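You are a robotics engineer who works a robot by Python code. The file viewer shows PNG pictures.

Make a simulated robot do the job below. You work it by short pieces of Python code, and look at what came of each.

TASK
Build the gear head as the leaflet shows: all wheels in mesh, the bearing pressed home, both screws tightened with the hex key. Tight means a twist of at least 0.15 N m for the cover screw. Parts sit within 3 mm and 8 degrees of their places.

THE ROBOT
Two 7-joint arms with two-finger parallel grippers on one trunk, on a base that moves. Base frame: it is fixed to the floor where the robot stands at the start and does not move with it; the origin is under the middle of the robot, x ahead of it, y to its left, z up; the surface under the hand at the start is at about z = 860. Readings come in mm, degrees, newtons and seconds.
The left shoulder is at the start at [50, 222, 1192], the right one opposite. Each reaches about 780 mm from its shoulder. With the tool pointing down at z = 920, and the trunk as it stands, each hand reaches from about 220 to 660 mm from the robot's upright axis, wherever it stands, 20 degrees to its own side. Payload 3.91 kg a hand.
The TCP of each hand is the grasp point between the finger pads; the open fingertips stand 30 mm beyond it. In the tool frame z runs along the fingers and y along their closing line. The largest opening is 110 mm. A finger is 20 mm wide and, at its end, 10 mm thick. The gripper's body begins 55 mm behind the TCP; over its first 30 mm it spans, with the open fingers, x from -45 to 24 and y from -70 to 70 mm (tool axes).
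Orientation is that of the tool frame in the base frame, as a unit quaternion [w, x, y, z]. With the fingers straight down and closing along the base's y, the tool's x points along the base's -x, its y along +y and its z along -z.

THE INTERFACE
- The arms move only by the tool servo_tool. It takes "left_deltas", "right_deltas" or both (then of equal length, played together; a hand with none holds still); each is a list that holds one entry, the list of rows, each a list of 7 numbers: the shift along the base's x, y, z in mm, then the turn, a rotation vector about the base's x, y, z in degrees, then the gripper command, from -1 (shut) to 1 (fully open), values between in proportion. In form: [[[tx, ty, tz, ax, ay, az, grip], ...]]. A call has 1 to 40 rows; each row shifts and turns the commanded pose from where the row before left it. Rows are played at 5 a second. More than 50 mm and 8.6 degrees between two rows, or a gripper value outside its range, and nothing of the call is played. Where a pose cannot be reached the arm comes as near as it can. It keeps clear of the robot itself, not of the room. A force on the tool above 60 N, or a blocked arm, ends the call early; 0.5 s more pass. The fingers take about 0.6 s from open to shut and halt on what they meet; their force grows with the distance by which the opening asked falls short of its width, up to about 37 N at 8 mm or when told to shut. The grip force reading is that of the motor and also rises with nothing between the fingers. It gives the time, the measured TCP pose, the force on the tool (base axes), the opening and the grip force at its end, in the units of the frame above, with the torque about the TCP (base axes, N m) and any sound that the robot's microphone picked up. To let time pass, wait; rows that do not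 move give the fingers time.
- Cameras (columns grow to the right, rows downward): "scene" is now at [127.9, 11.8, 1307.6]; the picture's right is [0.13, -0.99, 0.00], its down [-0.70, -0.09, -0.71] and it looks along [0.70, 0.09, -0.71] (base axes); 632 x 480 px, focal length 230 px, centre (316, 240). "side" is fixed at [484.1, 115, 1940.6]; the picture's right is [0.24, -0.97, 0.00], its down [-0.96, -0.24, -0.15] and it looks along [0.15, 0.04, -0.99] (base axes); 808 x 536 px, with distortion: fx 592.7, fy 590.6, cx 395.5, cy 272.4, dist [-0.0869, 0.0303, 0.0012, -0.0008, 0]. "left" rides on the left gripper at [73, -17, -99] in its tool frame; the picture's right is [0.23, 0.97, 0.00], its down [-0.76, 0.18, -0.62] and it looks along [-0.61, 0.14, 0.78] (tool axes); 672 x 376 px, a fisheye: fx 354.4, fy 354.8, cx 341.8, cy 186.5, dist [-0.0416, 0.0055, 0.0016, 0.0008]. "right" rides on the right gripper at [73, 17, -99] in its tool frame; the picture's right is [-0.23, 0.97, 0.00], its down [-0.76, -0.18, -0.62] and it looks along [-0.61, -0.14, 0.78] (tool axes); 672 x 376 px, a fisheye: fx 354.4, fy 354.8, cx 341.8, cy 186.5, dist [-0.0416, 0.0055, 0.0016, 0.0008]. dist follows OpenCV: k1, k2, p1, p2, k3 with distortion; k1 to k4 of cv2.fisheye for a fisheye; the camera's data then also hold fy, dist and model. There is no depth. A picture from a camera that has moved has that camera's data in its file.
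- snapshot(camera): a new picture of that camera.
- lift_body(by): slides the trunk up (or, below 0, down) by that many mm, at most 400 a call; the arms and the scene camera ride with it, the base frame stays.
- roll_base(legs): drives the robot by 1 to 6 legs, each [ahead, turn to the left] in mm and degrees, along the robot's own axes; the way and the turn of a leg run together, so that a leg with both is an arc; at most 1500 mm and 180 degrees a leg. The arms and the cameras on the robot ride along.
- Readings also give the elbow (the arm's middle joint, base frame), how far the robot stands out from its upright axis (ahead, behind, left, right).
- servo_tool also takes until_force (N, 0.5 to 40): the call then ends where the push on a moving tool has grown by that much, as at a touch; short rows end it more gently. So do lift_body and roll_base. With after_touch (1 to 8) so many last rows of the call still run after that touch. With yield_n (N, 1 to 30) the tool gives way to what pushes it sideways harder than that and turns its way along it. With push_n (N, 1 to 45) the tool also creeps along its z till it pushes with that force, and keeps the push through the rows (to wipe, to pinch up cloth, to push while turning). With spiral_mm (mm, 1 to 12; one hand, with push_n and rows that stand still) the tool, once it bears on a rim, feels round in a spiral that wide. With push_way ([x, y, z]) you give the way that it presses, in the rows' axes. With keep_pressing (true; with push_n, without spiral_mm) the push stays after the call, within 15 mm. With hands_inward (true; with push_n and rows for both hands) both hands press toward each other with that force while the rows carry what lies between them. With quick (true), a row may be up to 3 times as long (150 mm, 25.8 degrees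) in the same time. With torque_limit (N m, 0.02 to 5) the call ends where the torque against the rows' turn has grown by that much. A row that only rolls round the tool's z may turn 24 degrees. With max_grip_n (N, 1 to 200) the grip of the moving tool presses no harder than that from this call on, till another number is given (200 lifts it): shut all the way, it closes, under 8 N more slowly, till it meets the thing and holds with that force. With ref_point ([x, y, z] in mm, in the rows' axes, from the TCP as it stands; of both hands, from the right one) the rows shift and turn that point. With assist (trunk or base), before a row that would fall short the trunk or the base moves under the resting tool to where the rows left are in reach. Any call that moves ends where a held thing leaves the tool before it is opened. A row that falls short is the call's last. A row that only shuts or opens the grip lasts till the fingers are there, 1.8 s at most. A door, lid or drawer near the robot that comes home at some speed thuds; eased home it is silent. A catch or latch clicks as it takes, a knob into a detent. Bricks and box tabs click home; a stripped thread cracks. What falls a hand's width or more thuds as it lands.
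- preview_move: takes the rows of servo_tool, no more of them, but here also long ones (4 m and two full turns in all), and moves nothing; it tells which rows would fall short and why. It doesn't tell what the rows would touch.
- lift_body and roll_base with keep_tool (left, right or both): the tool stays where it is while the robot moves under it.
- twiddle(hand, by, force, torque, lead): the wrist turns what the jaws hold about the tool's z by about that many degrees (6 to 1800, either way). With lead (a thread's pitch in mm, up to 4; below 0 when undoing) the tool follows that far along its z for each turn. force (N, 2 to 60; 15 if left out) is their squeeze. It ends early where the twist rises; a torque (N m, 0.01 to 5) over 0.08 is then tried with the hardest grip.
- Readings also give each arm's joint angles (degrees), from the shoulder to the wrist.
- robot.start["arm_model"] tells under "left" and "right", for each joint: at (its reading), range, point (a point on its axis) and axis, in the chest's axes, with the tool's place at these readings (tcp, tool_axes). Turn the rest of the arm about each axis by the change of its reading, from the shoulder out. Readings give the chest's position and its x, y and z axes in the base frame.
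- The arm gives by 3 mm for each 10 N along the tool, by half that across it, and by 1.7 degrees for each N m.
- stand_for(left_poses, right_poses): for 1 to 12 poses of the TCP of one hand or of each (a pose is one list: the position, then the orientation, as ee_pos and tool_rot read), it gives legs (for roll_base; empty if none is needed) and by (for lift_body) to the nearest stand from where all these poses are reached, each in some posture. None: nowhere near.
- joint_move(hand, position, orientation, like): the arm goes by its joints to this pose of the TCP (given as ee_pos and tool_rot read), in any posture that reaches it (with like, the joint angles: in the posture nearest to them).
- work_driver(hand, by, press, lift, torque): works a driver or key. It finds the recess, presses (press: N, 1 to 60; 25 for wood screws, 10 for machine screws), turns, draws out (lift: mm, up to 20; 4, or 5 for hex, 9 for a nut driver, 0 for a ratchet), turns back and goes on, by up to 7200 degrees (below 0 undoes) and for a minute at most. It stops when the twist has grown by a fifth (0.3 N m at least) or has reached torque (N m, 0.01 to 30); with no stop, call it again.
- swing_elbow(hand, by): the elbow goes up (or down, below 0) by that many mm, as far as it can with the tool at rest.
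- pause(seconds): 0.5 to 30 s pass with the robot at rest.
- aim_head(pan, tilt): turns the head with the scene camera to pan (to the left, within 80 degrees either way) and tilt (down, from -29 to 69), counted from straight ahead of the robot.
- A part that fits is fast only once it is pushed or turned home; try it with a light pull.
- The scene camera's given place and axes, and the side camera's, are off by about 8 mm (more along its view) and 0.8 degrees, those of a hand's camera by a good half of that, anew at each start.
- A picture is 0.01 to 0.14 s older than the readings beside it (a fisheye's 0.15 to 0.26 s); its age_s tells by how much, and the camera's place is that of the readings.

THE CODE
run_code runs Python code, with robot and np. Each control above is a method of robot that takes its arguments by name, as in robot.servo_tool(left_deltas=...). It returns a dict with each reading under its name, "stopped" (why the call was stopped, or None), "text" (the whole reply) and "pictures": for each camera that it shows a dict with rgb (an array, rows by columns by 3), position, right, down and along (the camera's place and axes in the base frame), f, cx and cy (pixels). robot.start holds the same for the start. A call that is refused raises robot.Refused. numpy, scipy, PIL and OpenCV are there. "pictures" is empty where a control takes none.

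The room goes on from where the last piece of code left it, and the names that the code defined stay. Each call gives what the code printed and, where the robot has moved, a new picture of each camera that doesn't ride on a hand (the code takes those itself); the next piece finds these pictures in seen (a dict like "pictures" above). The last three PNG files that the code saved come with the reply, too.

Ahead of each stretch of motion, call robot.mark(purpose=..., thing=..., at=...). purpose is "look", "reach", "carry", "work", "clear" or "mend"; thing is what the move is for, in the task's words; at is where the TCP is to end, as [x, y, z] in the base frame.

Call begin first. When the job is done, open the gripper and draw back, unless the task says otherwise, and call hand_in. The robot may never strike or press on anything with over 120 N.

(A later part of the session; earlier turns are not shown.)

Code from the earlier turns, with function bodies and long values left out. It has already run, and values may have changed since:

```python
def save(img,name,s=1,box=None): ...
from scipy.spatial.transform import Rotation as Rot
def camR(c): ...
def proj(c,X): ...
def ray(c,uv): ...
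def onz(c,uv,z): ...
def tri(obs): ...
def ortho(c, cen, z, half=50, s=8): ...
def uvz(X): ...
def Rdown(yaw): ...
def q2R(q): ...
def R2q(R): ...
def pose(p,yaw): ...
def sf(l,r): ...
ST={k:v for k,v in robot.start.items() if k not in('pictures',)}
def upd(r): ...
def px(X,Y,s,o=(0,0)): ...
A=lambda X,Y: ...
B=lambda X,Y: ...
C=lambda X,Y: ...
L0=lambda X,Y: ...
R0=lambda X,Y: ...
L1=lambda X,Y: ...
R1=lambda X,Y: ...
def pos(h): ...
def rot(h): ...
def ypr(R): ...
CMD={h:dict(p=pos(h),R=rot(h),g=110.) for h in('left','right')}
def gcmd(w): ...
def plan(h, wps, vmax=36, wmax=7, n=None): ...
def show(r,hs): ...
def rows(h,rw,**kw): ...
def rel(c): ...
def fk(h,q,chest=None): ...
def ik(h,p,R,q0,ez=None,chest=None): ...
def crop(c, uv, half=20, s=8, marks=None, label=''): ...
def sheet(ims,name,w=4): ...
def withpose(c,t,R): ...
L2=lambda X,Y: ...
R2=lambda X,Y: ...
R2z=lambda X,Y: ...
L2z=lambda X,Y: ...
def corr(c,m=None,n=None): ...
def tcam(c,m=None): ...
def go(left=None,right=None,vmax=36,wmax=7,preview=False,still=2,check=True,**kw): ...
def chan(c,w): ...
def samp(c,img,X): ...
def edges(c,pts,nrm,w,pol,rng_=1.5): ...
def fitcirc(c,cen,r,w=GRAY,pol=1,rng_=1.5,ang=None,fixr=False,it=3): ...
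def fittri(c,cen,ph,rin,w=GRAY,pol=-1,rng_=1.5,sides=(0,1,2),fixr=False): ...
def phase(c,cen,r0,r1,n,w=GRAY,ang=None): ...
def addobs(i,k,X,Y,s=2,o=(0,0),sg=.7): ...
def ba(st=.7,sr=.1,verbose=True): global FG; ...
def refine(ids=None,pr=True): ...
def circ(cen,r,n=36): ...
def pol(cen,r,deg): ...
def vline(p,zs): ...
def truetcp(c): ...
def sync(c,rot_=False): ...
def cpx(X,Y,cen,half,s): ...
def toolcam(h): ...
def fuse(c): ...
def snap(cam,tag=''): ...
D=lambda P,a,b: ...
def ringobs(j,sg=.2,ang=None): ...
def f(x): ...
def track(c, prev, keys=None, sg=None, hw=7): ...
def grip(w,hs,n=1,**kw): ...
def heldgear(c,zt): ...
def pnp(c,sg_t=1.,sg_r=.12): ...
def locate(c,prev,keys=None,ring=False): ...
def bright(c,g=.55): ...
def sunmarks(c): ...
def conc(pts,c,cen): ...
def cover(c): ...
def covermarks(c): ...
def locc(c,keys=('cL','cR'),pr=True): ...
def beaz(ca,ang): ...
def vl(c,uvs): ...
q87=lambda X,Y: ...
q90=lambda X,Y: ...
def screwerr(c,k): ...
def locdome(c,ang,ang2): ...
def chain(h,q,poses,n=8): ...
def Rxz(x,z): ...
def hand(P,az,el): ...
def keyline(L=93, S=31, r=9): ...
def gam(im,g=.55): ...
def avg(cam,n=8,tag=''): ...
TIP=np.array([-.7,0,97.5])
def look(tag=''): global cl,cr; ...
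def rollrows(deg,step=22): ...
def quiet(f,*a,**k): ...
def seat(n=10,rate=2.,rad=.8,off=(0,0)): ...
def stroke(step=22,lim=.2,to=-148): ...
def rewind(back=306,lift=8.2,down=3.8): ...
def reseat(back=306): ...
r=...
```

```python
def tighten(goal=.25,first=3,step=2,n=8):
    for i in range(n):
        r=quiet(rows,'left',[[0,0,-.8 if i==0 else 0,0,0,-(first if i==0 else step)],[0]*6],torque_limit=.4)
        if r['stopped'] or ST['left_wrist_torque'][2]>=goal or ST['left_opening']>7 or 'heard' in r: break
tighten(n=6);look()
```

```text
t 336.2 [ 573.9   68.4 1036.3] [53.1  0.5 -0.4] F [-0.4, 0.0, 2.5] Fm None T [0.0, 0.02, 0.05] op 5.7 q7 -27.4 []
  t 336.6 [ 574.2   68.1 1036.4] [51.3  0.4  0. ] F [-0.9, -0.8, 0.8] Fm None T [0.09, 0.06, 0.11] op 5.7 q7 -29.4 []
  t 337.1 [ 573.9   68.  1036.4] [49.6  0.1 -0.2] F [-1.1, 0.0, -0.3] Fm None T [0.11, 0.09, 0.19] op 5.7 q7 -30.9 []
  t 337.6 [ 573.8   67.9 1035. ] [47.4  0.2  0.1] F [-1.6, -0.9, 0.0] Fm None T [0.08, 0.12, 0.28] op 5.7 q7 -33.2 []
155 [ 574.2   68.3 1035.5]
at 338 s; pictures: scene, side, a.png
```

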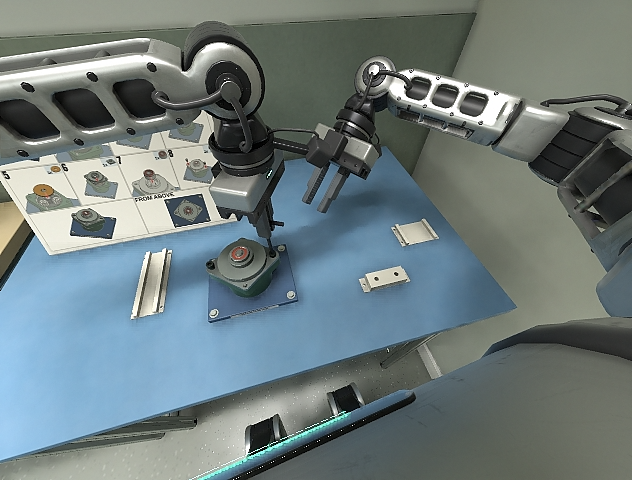

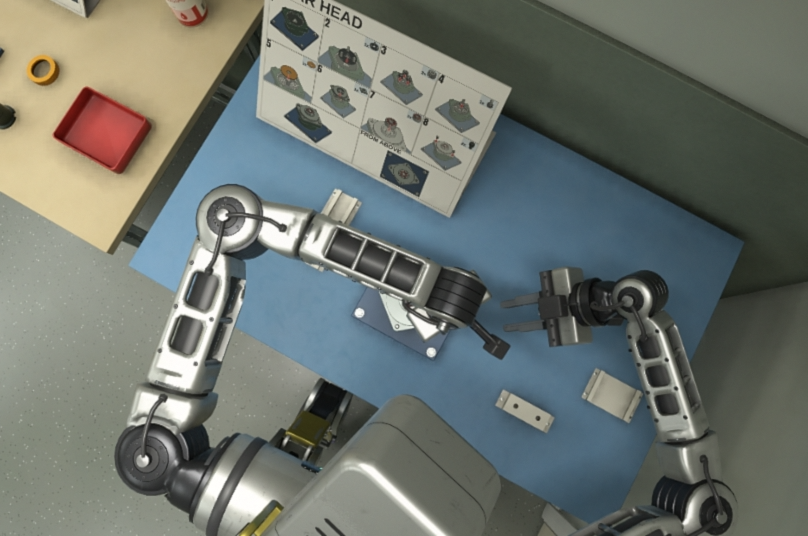

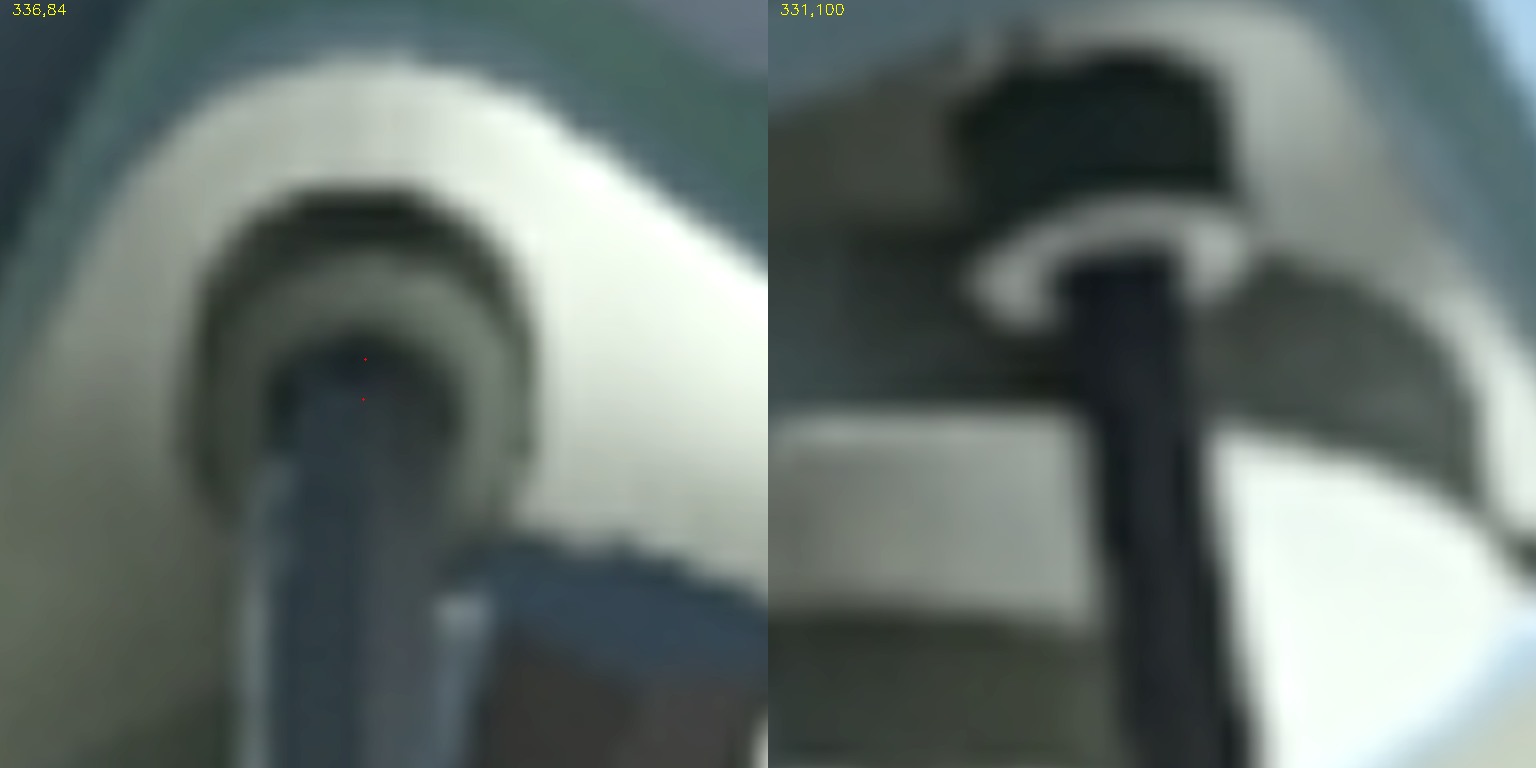

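```python
print(chain('left',np.array(ST['left_joint angles']),[([590,120,1078],140),([602.5,175.2,1052],229)]))
robot.mark(purpose='carry',thing='hex key',at=[602.5,175.2,1052])
quiet(rows,'left',[[-.4,-.2,0,0,0,4],[0,0,4,0,0,0],[0,0,6,0,0,0]])
CMD['left']['p']=(CMD['left']['p']+pos('left'))/2;CMD['left']['R']=rot('left')
go(left=[([577,78,1072],85,0),([589,121,1082],140,0),([600.5,167,1073],195,0),([602.5,175.2,1053],229,0)],vmax=10,wmax=8)
cl=avg('left',6,'over L');cs=snap('scene');print(cl['id'],truetcp(cl)[0])
sheet([gam(crop(cl,(336,80),24,16,proj(tcam(cl),[TIP,TIP+[0,0,6.5]])),.8),crop(cs,(210,258),24,16)],'a.png',2)
```

```text
(array([102.3,  31.9, -94.2, 112.3, -79.5,  88.2, 138.9]), np.float64(4.4699911836158866e-05), array([ 582.4,  463.2, 1247.2]), np.float64(502.8309664622485), np.float64(1214.3237451708592))
  t 338.7 [ 572.9   67.6 1045.4] [50.8  0.4 -0.2] F [0.5, 0.4, -0.2] Fm None T [0.0, -0.05, -0.01] op 5.7 q7 -29.6 []
left p [ 604.   176.6 1049.6] cmd [ 602.5  175.2 1053. ] ypr [-130.5    0.2   -0.2] F [-0.4, -0.5, -0.1] T [0.0, 0.03, 0.02] open 5.7 gf 36.6 
   q [102.2, 32.1, -94.2, 112.4, -79.5, 88.4, 139.4] elb [585.8, 463.8, 1244.3]
stopped: None | clock: 344.2 | left_mean force: [-0.16, 0.1, -0.37] | right_mean force: [-0.08, -0.45, 0.11] | left joints allow a turn about the tool's z of: [310.0, -30.0] | chest position: [216.3, 160.1, 1192.8]
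157 [ 603.   176.4 1050.6]
at 344 s; pictures: scene, side, a.png
```

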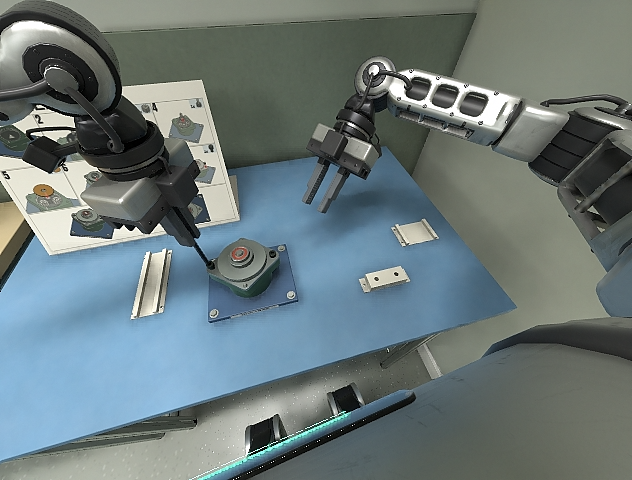

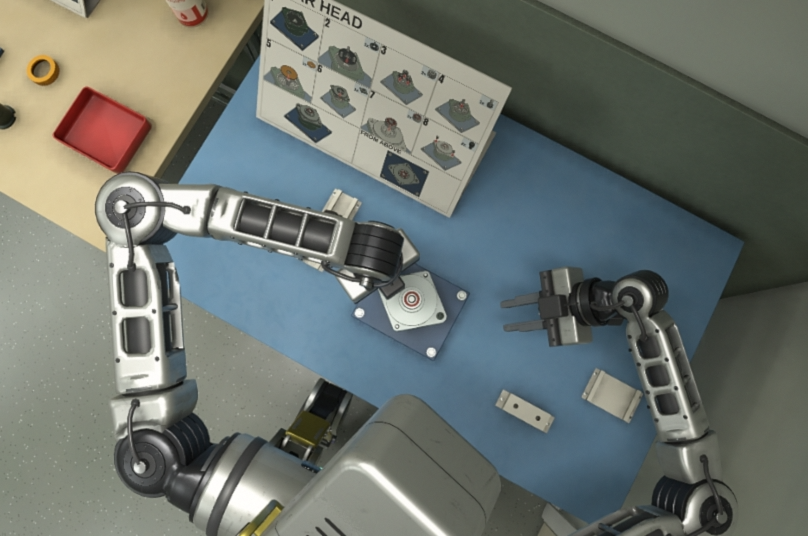

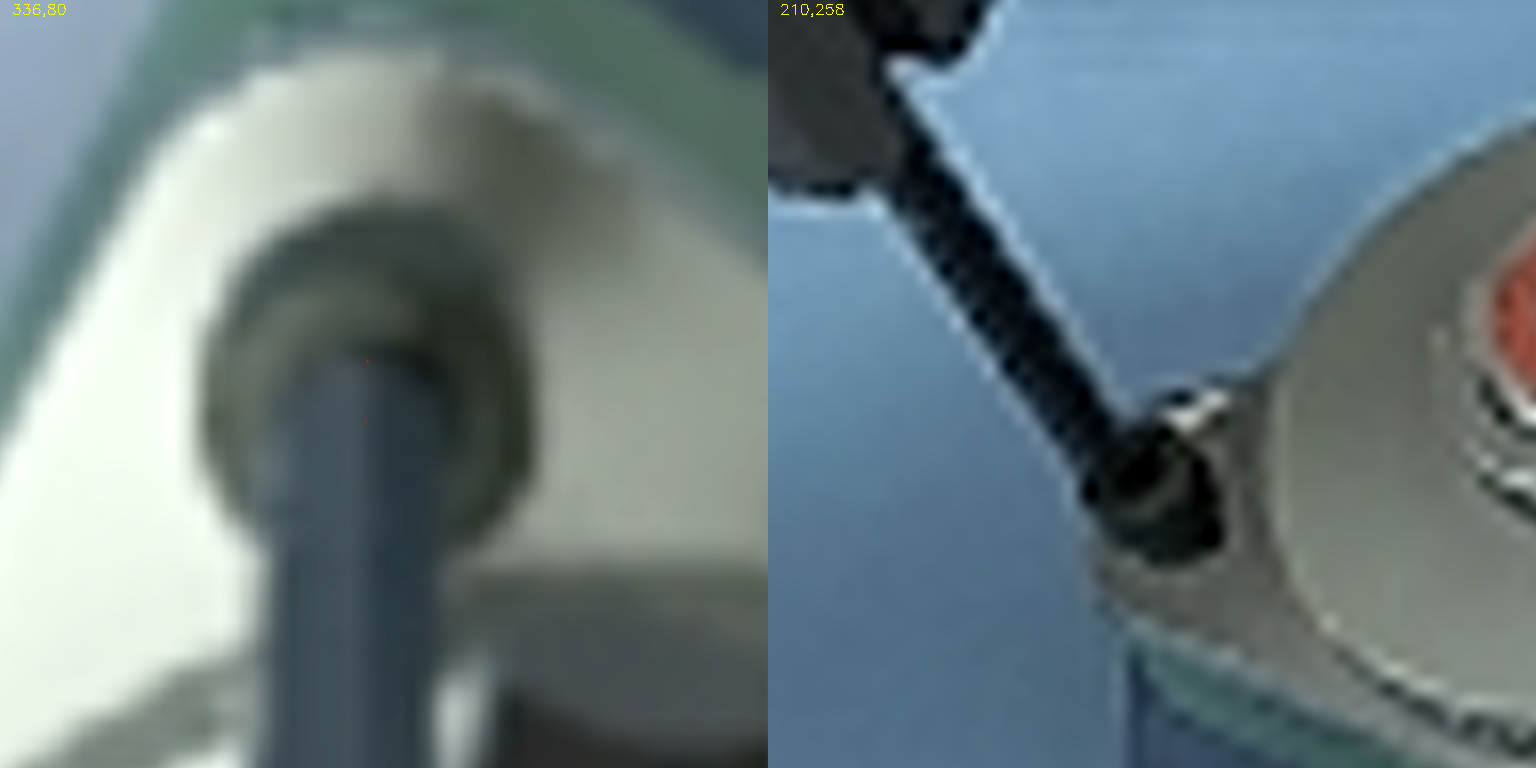

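```python
robot.mark(purpose='work',thing='second screw with the hex key',at=[602.5,175.2,1035.5])
def look(tag=''):
    global cl,cs
    cl=avg('left',4,tag);cs=snap('scene');print(cl['id'],truetcp(cl)[0])
    sheet([gam(crop(cl,(336,84),24,16,proj(tcam(cl),[TIP,TIP+[0,0,-4]])),.8),crop(cs,(210,258),24,16)],'a.png',2)
quiet(rows,'left',[[-.8,-1,-2,0,0,0],[0,0,-1.5,0,0,0]])
seat(n=12,rate=2,rad=1.);look()
```

```text
t 344.9 [ 603.7  174.1 1049.9] [-130.6    0.2   -0.2] F [-0.4, -0.8, -0.3] Fm None T [0.01, 0.01, -0.02] op 5.7 q7 139.4 []
  t 347.9 [ 604.3  174.6 1045.9] [-154.7    0.2    0.1] F [-1.0, -0.5, 4.9] Fm [-0.17, 0.43, 5.23] T [-0.01, 0.03, 0.0] op 5.7 q7 115.7 []
159 [ 603.1  175.4 1045.7]
at 348 s; pictures: scene, side, a.png
```

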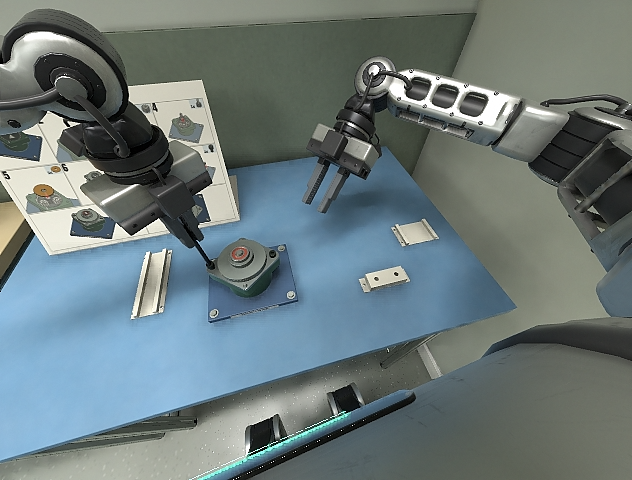

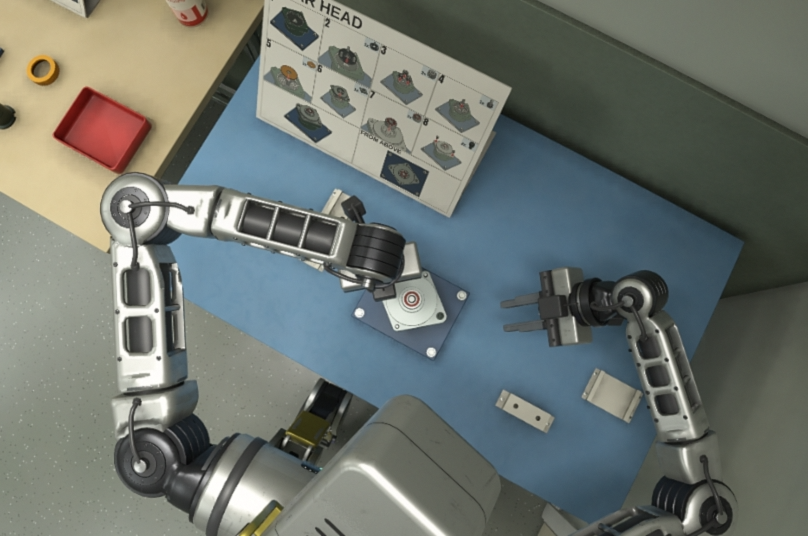

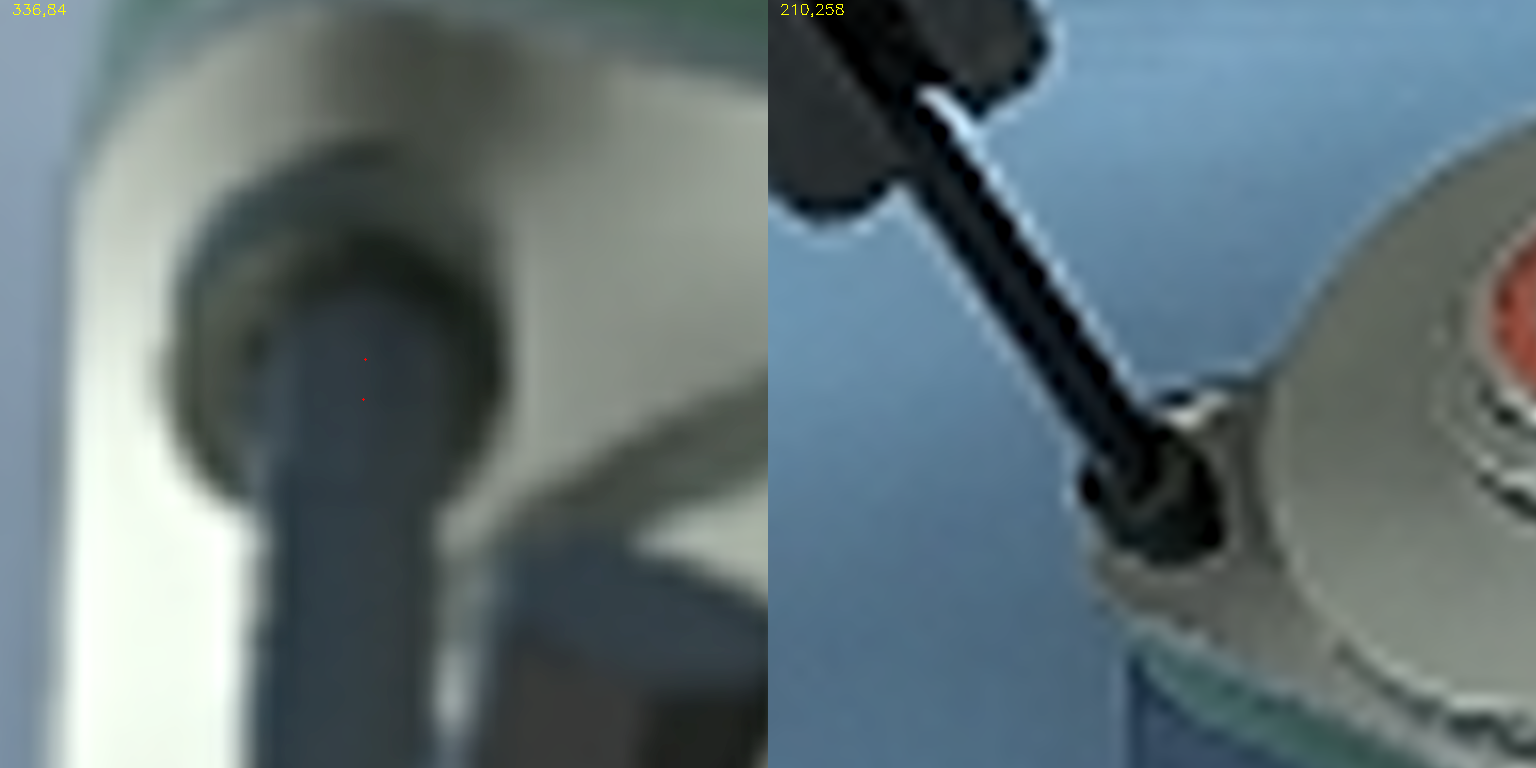

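```python
seat(n=14,rate=-2.8,rad=.8,off=(-1.,.55));look()
```

```text
t 351.3 [ 602.1  175.4 1046.2] [-115.7   -0.2    0.4] F [0.9, -1.2, 3.2] Fm [0.27, -0.23, 5.55] T [-0.1, -0.05, 0.01] op 5.7 q7 154.6 []
161 [ 601.6  175.3 1045.9]
at 351 s; pictures: scene, side, a.png
```

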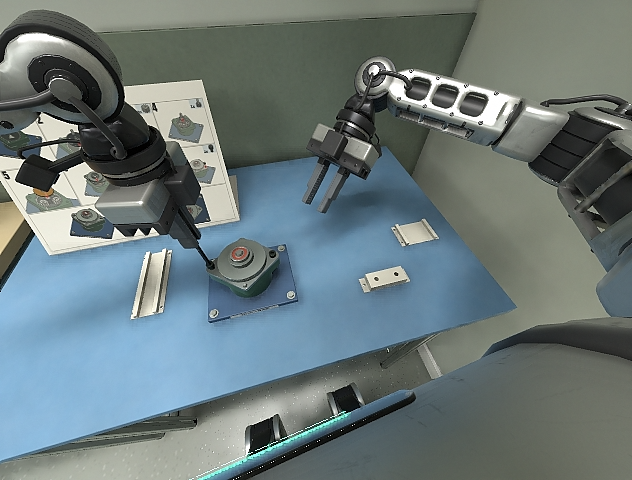

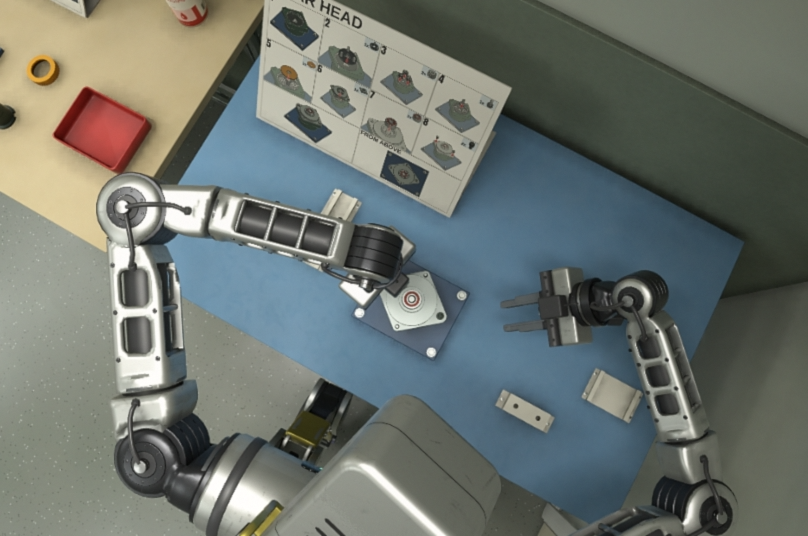

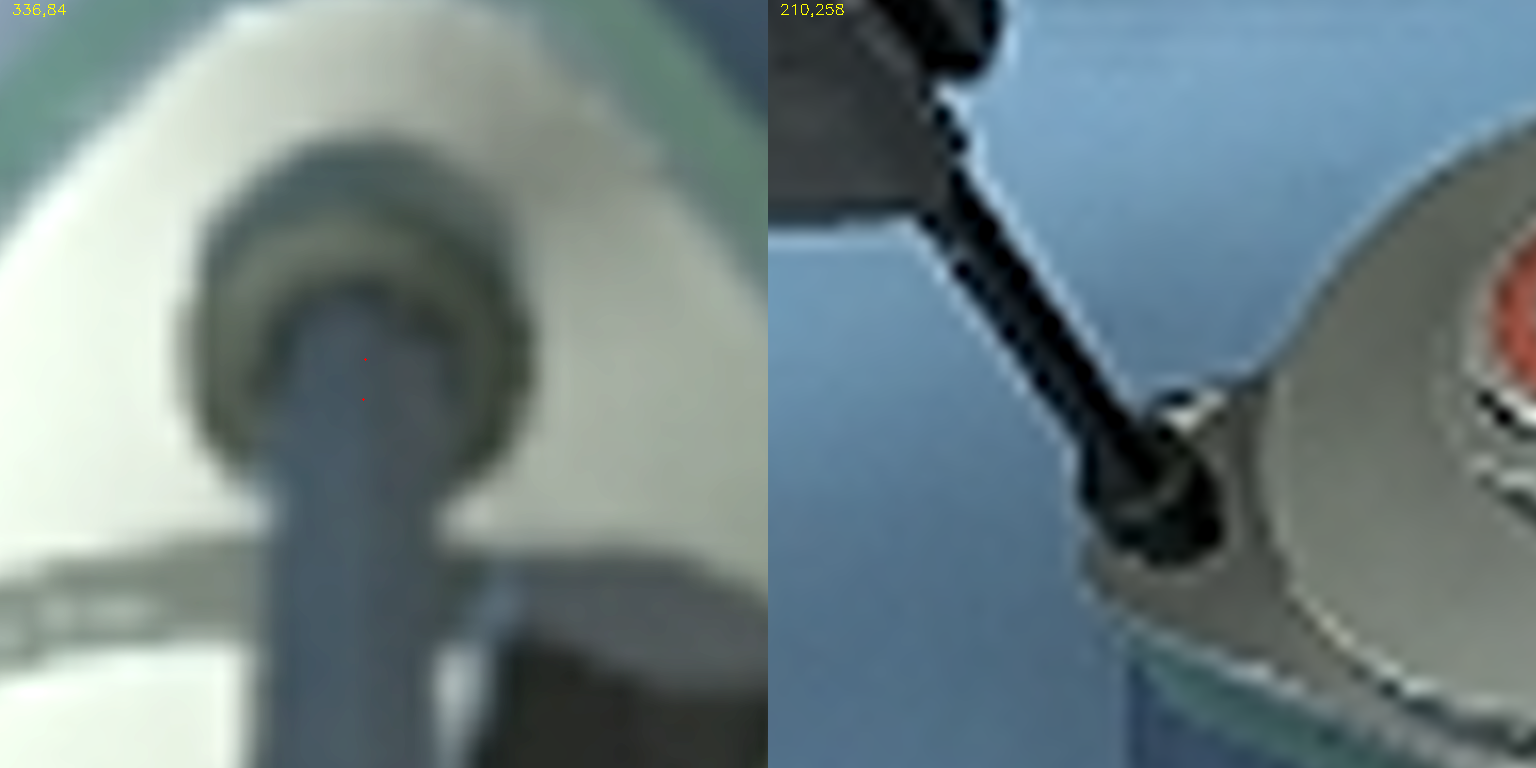

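```python
seat(n=18,rate=3.3,rad=.6);look()
```

```text
t 355.5 [ 602.6  174.2 1041.6] [-174.8    0.    -0.1] F [-1.1, -0.5, 5.0] Fm [-0.48, -0.24, 5.08] T [-0.06, 0.08, 0.04] op 5.7 q7 95.8 []
163 [ 601.9  174.8 1041.3]
at 356 s; pictures: scene, side, a.png
```

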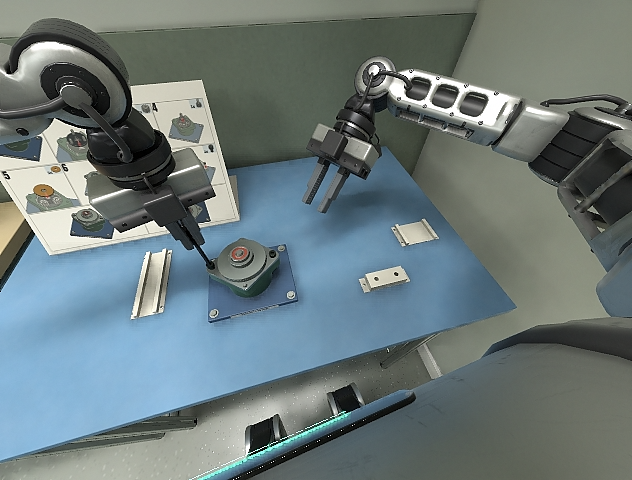

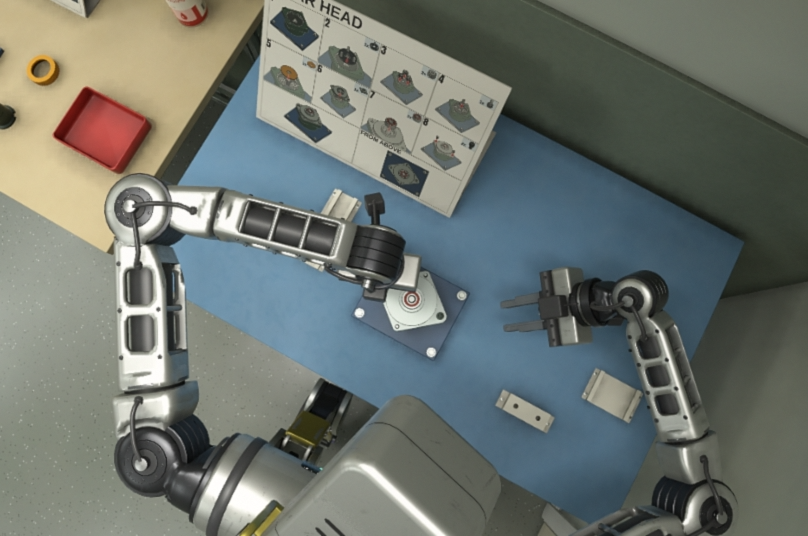

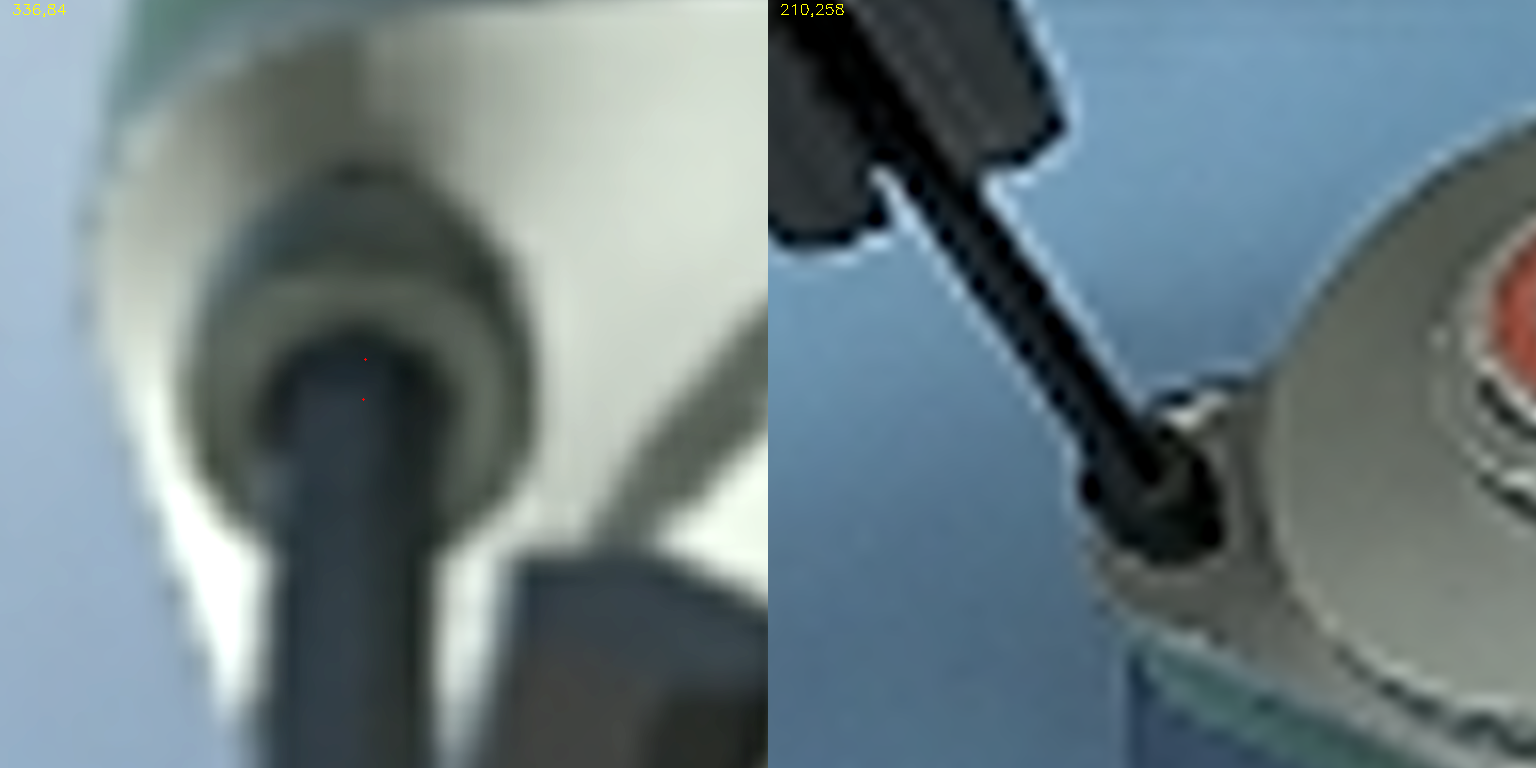

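```python
BIAS=np.array([-.7,.4]);TURN=0
def rewind(back=306,lift=8.2,down=3.8):
    R0=rot('left');R1=Rot.from_euler('z',back,degrees=True)*R0;T=np.array([TIP[0],TIP[1],0]);d=(R0.apply(T)-R1.apply(T))[:2]+np.clip(np.array(ST['left_mean force'][:2])*.35,-1,1)+BIAS
    return quiet(rows,'left',[[d[0]/2,d[1]/2,lift*.4,0,0,2],[0,0,lift*.4,0,0,0],[d[0]/2,d[1]/2,lift*.2,0,0,2]]+rollrows(back-4,23.5)+[[0,0,-down,0,0,0]])
def run(n,first=True):
    global TURN
    try:
        for i in range(n):
            if i or not first: reseat()
            q=ST['left_joint angles'][6];r=stroke(22 if TURN<1100 else 17);TURN+=q-ST['left_joint angles'][6]
            if r['stopped']: break
    finally: print('turned',TURN);look()
run(3)
```

```text
t 358.9 [ 602.   174.2 1041.3] [-58.4  -0.2  -0.4] F [-1.0, -0.4, 4.9] Fm [-1.35, -0.33, 4.76] T [0.0, 0.09, -0.04] op 5.7 q7 -147.4 []
  t 362.9 [ 602.4  175.3 1042.9] [-112.7   -0.1   -0.3] F [0.2, 0.3, -1.9] Fm None T [-0.05, 0.04, 0.01] op 5.7 q7 157.8 []
  t 366.8 [ 602.   174.4 1039.3] [-58.8   0.1  -0.1] F [-1.1, 0.7, 4.8] Fm [-1.71, 0.51, 5.02] T [0.03, 0.14, 0.02] op 5.7 q7 -147.7 []
  t 370.7 [ 603.2  174.4 1044.4] [-112.3    0.2   -0. ] F [-0.1, 1.9, 6.8] Fm None T [0.13, -0.05, -0.02] op 5.7 q7 158.4 []
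  t 373.3 [ 603.2  175.1 1039.7] [-127.3   -0.3   -0.3] F [-1.2, -0.1, 5.1] Fm [-0.88, 0.18, 4.08] T [-0.05, 0.05, -0.01] op 5.7 q7 143.2 []
  t 377.1 [ 603.   174.4 1037.9] [-58.8   0.2  -0.1] F [-1.4, 1.7, 5.3] Fm [-1.07, 0.5, 4.43] T [0.05, 0.17, 0.0] op 5.7 q7 -147.6 []
turned 839.5
165 [ 602.6  174.4 1037.8]
at 377 s; pictures: scene, side, a.png
```

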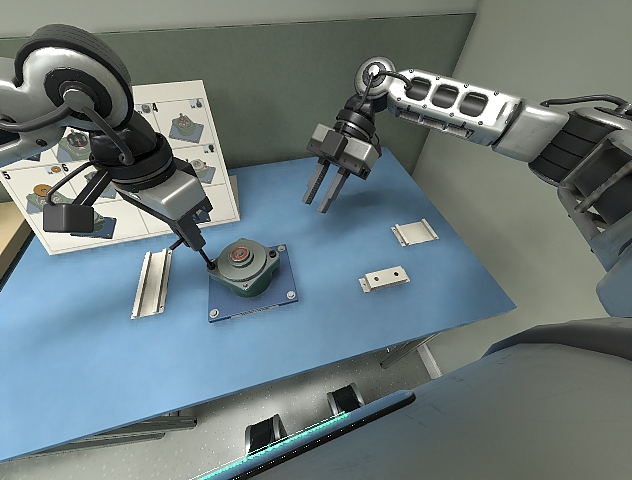

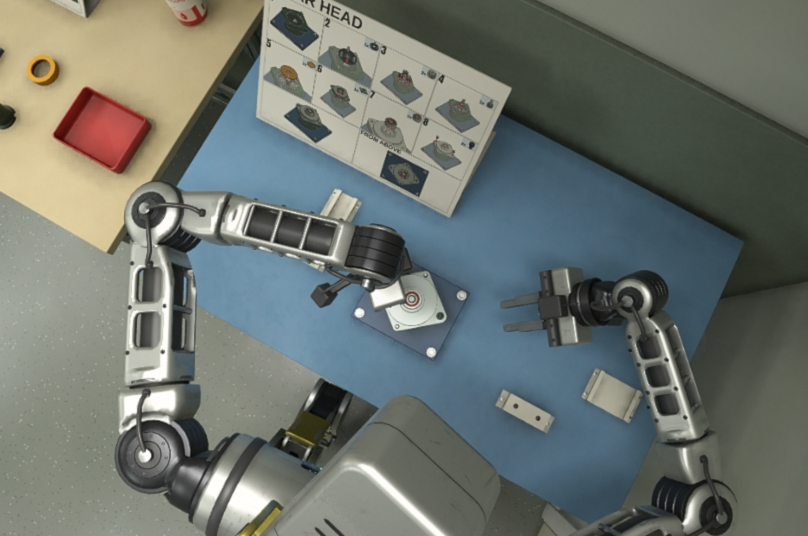

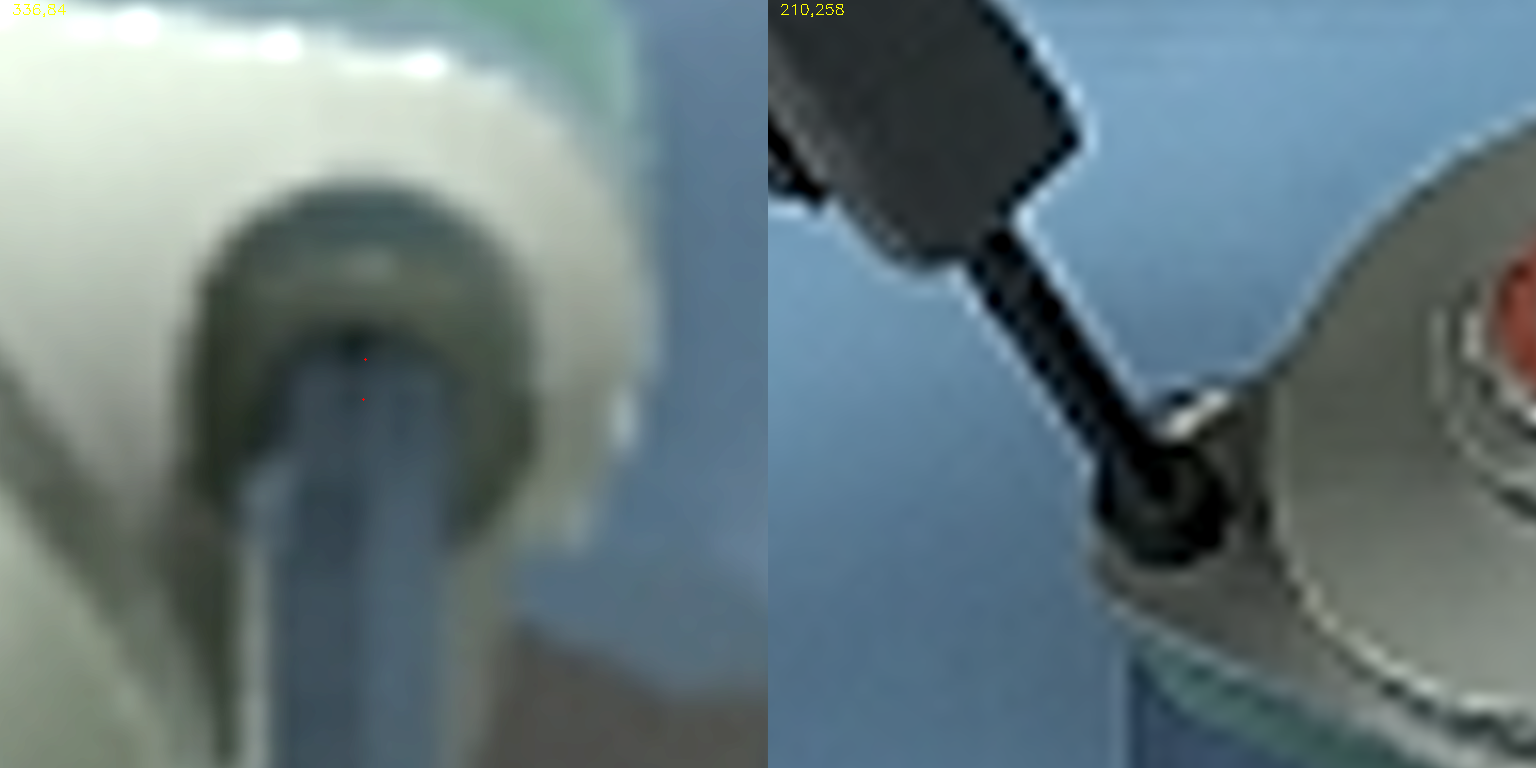

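```python
run(2,first=False)
```

```text
t 381.1 [ 603.2  175.2 1043. ] [-112.4    0.1    0.1] F [-0.1, -0.2, 4.0] Fm None T [-0.02, 0.01, -0.01] op 5.7 q7 158.7 []
  t 383.7 [ 602.6  174.8 1038.2] [-127.5   -0.2   -0.1] F [-1.7, -0.4, 3.8] Fm [-1.28, -0.64, 4.78] T [-0.07, 0.1, 0.01] op 5.7 q7 143.4 []
  t 387.5 [ 602.8  173.9 1036.9] [-59.1   0.2  -0.3] F [-2.1, 1.1, 6.3] Fm [-1.05, 0.71, 4.84] T [0.05, 0.15, 0.02] op 5.7 q7 -148.2 []
  t 391.5 [ 601.9  174.5 1040.6] [-113.1    0.3   -0.1] F [0.4, -0.8, -0.5] Fm None T [0.0, 0.01, 0.01] op 5.7 q7 158.2 []
  t 394.1 [ 602.4  174.  1037. ] [-127.8    0.2   -0.1] F [0.6, 0.6, 5.2] Fm [-0.4, 0.47, 4.71] T [0.02, 0.01, -0.01] op 5.7 q7 143.5 []
  t 398.5 [ 602.3  175.7 1036.7] [-59.8  -0.2   0.1] F [-0.3, 1.6, 5.6] Fm [-0.34, -0.01, 4.02] T [-0.02, 0.0, -0.03] op 5.7 q7 -148.2 []
turned 1422.8
167 [ 601.6  174.9 1036.7]
at 399 s; pictures: scene, side, a.png
```

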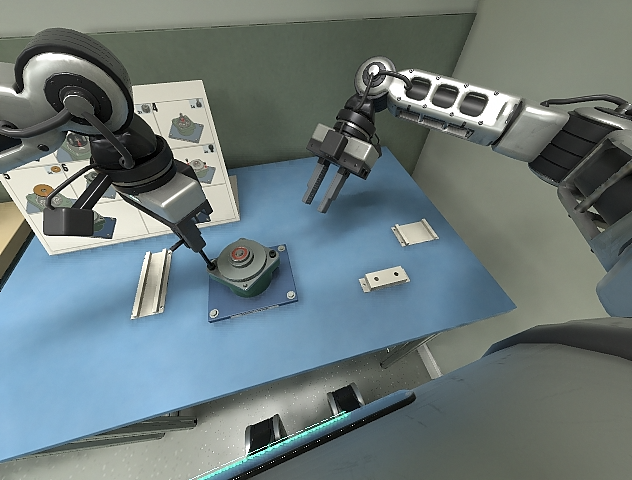

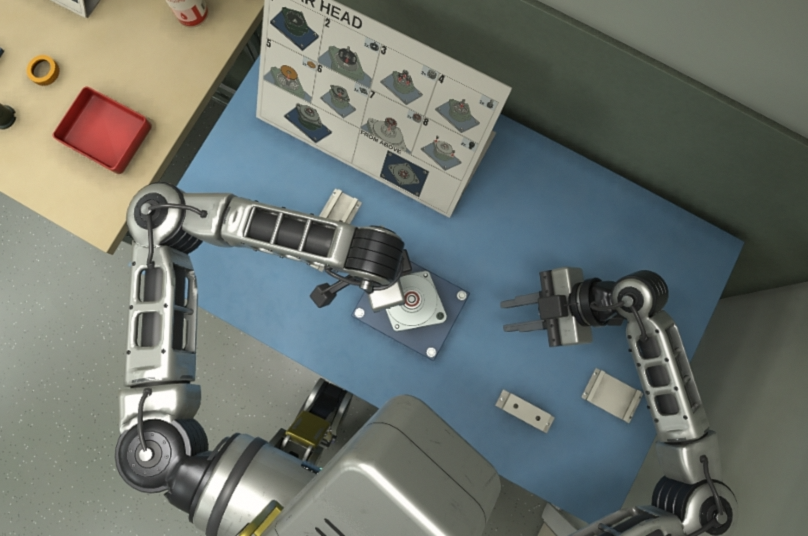

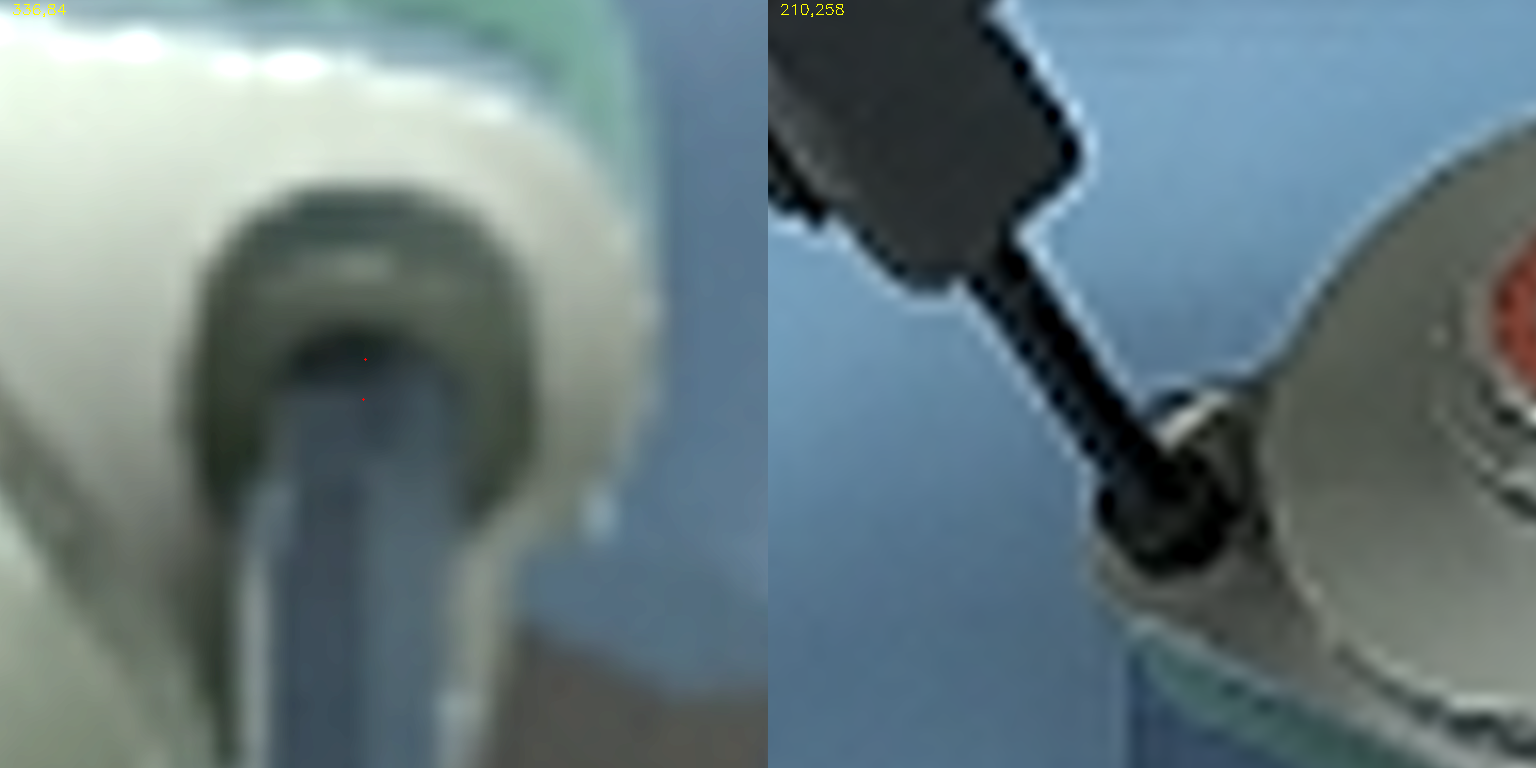

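```python
try:
    reseat();r=stroke(8.4,lim=.12)
    if r['stopped']: tighten(first=4,n=7)
finally: look()
```

```text
t 402.5 [ 602.2  174.8 1039.7] [-113.6   -0.1   -0.1] F [-0.5, -1.7, -0.2] Fm None T [-0.14, 0.02, 0.01] op 5.7 q7 157.7 []
  t 410.7 [ 602.   175.2 1035.7] [-59.3  -0.3  -0.2] F [-1.2, -1.0, 4.8] Fm [-1.25, -1.13, 4.41] T [-0.09, 0.09, 0.05] op 5.7 q7 -148.3 []
169 [ 601.6  175.2 1035.6]
at 411 s; pictures: scene, side, a.png
```

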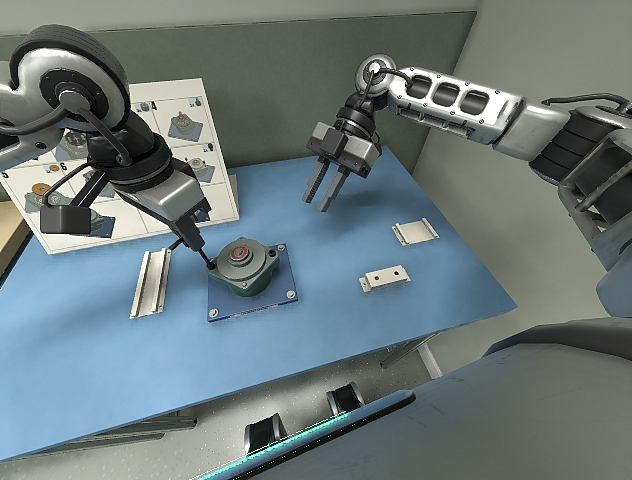

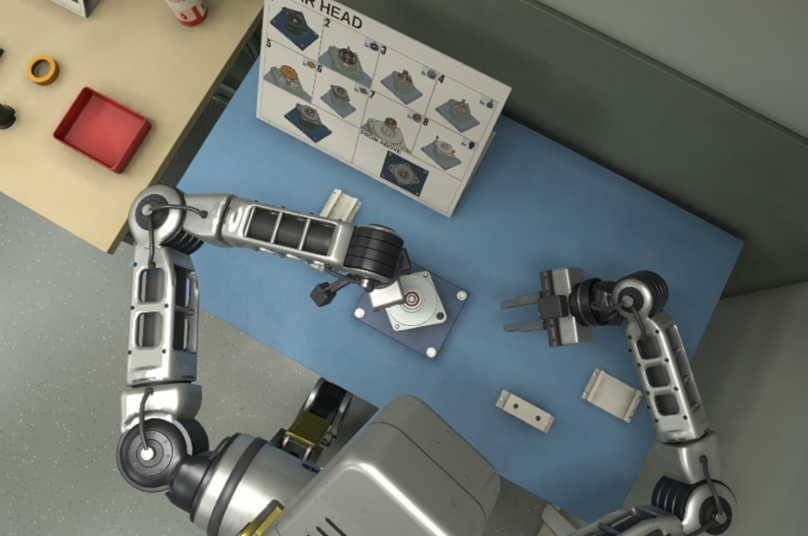

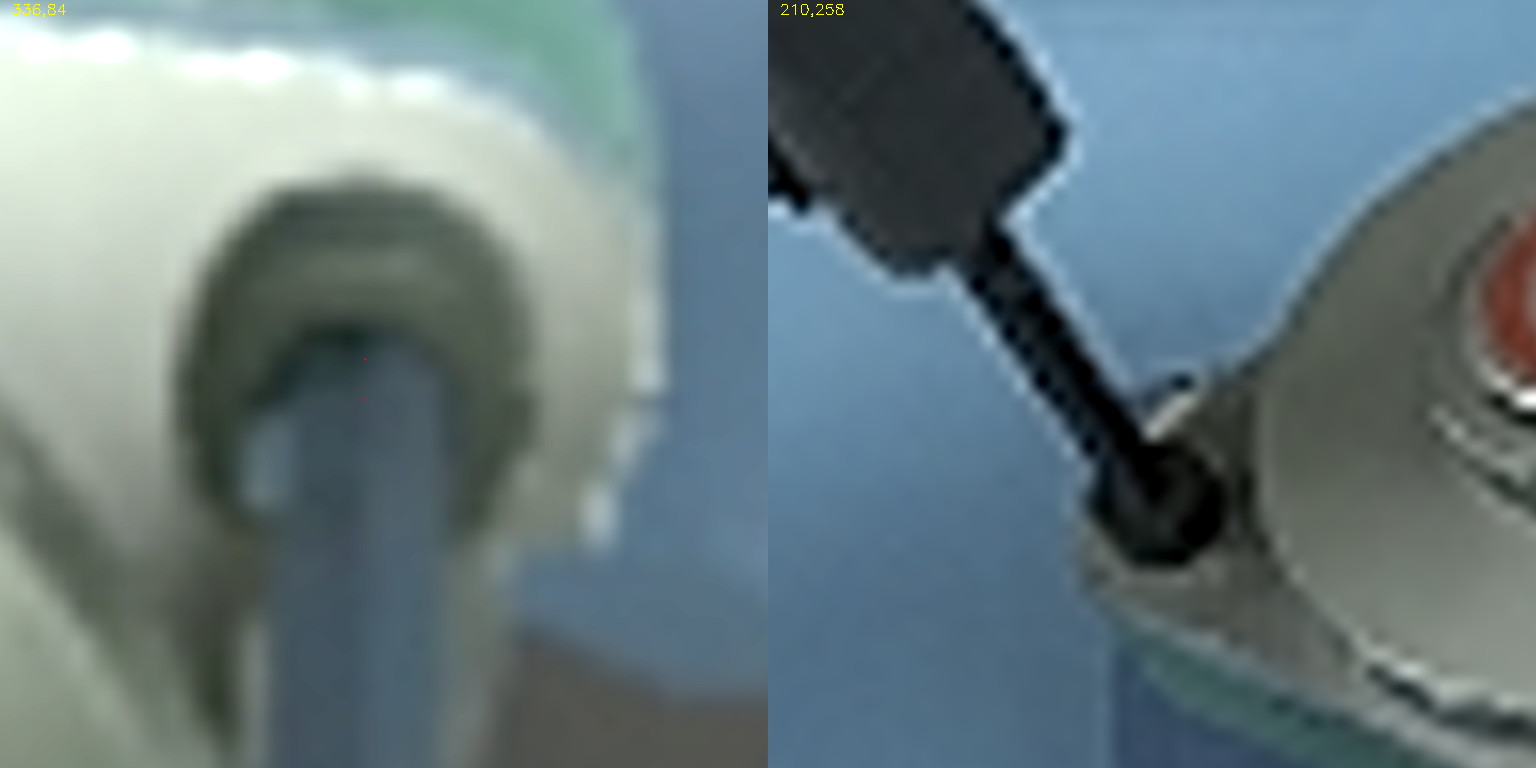

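```python
for i in range(8):
    tz=ST['left_wrist_torque'][2];st=min(2 if tz>.1 else 3.5,ST['left_joint angles'][6]+168.5)
    if tz>=.25 or st<1: break
    r=quiet(rows,'left',[[-.3 if i==0 else 0,-.3 if i==0 else 0,0,0,0,-st],[0]*6],torque_limit=.4)
    if r['stopped'] or 'heard' in r: break
look()
```

```text
t 411.3 [ 601.4  175.6 1035.4] [-62.8  -0.4  -0. ] F [0.7, -0.9, 5.9] Fm None T [-0.05, -0.04, 0.03] op 5.7 q7 -151.3 []
  t 411.9 [ 602.4  175.6 1036.4] [-66.3  -0.3  -0.4] F [-2.1, -0.7, 5.5] Fm None T [-0.08, 0.06, 0.14] op 5.7 q7 -155.4 []
  t 412.3 [ 602.1  175.3 1036.4] [-68.1   0.1   0.1] F [-1.2, -0.3, 6.9] Fm None T [-0.04, 0.08, 0.16] op 5.7 q7 -156.9 []
  t 412.8 [ 601.9  175.1 1036.4] [-69.8   0.2   0. ] F [-0.6, 0.3, 5.2] Fm None T [0.04, -0.02, 0.19] op 5.7 q7 -158.4 []
  t 413.3 [ 602.7  175.  1036.2] [-71.7  -0.1   0.1] F [-1.0, 0.1, 7.4] Fm None T [0.0, 0.02, 0.19] op 5.7 q7 -160.3 []
  t 413.8 [ 603.   174.7 1036.2] [-73.9   0.3   0. ] F [-2.3, 2.0, 4.1] Fm None T [-0.03, -0.08, 0.23] op 5.7 q7 -162.6 []
  t 414.4 [ 603.1  175.  1036.2] [-75.8   0.1   0.1] F [-1.4, 1.3, 4.9] Fm None T [0.07, -0.01, 0.3] op 5.7 q7 -164.5 []
171 [ 602.9  174.3 1035.9]
at 414 s; pictures: scene, side, a.png
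```

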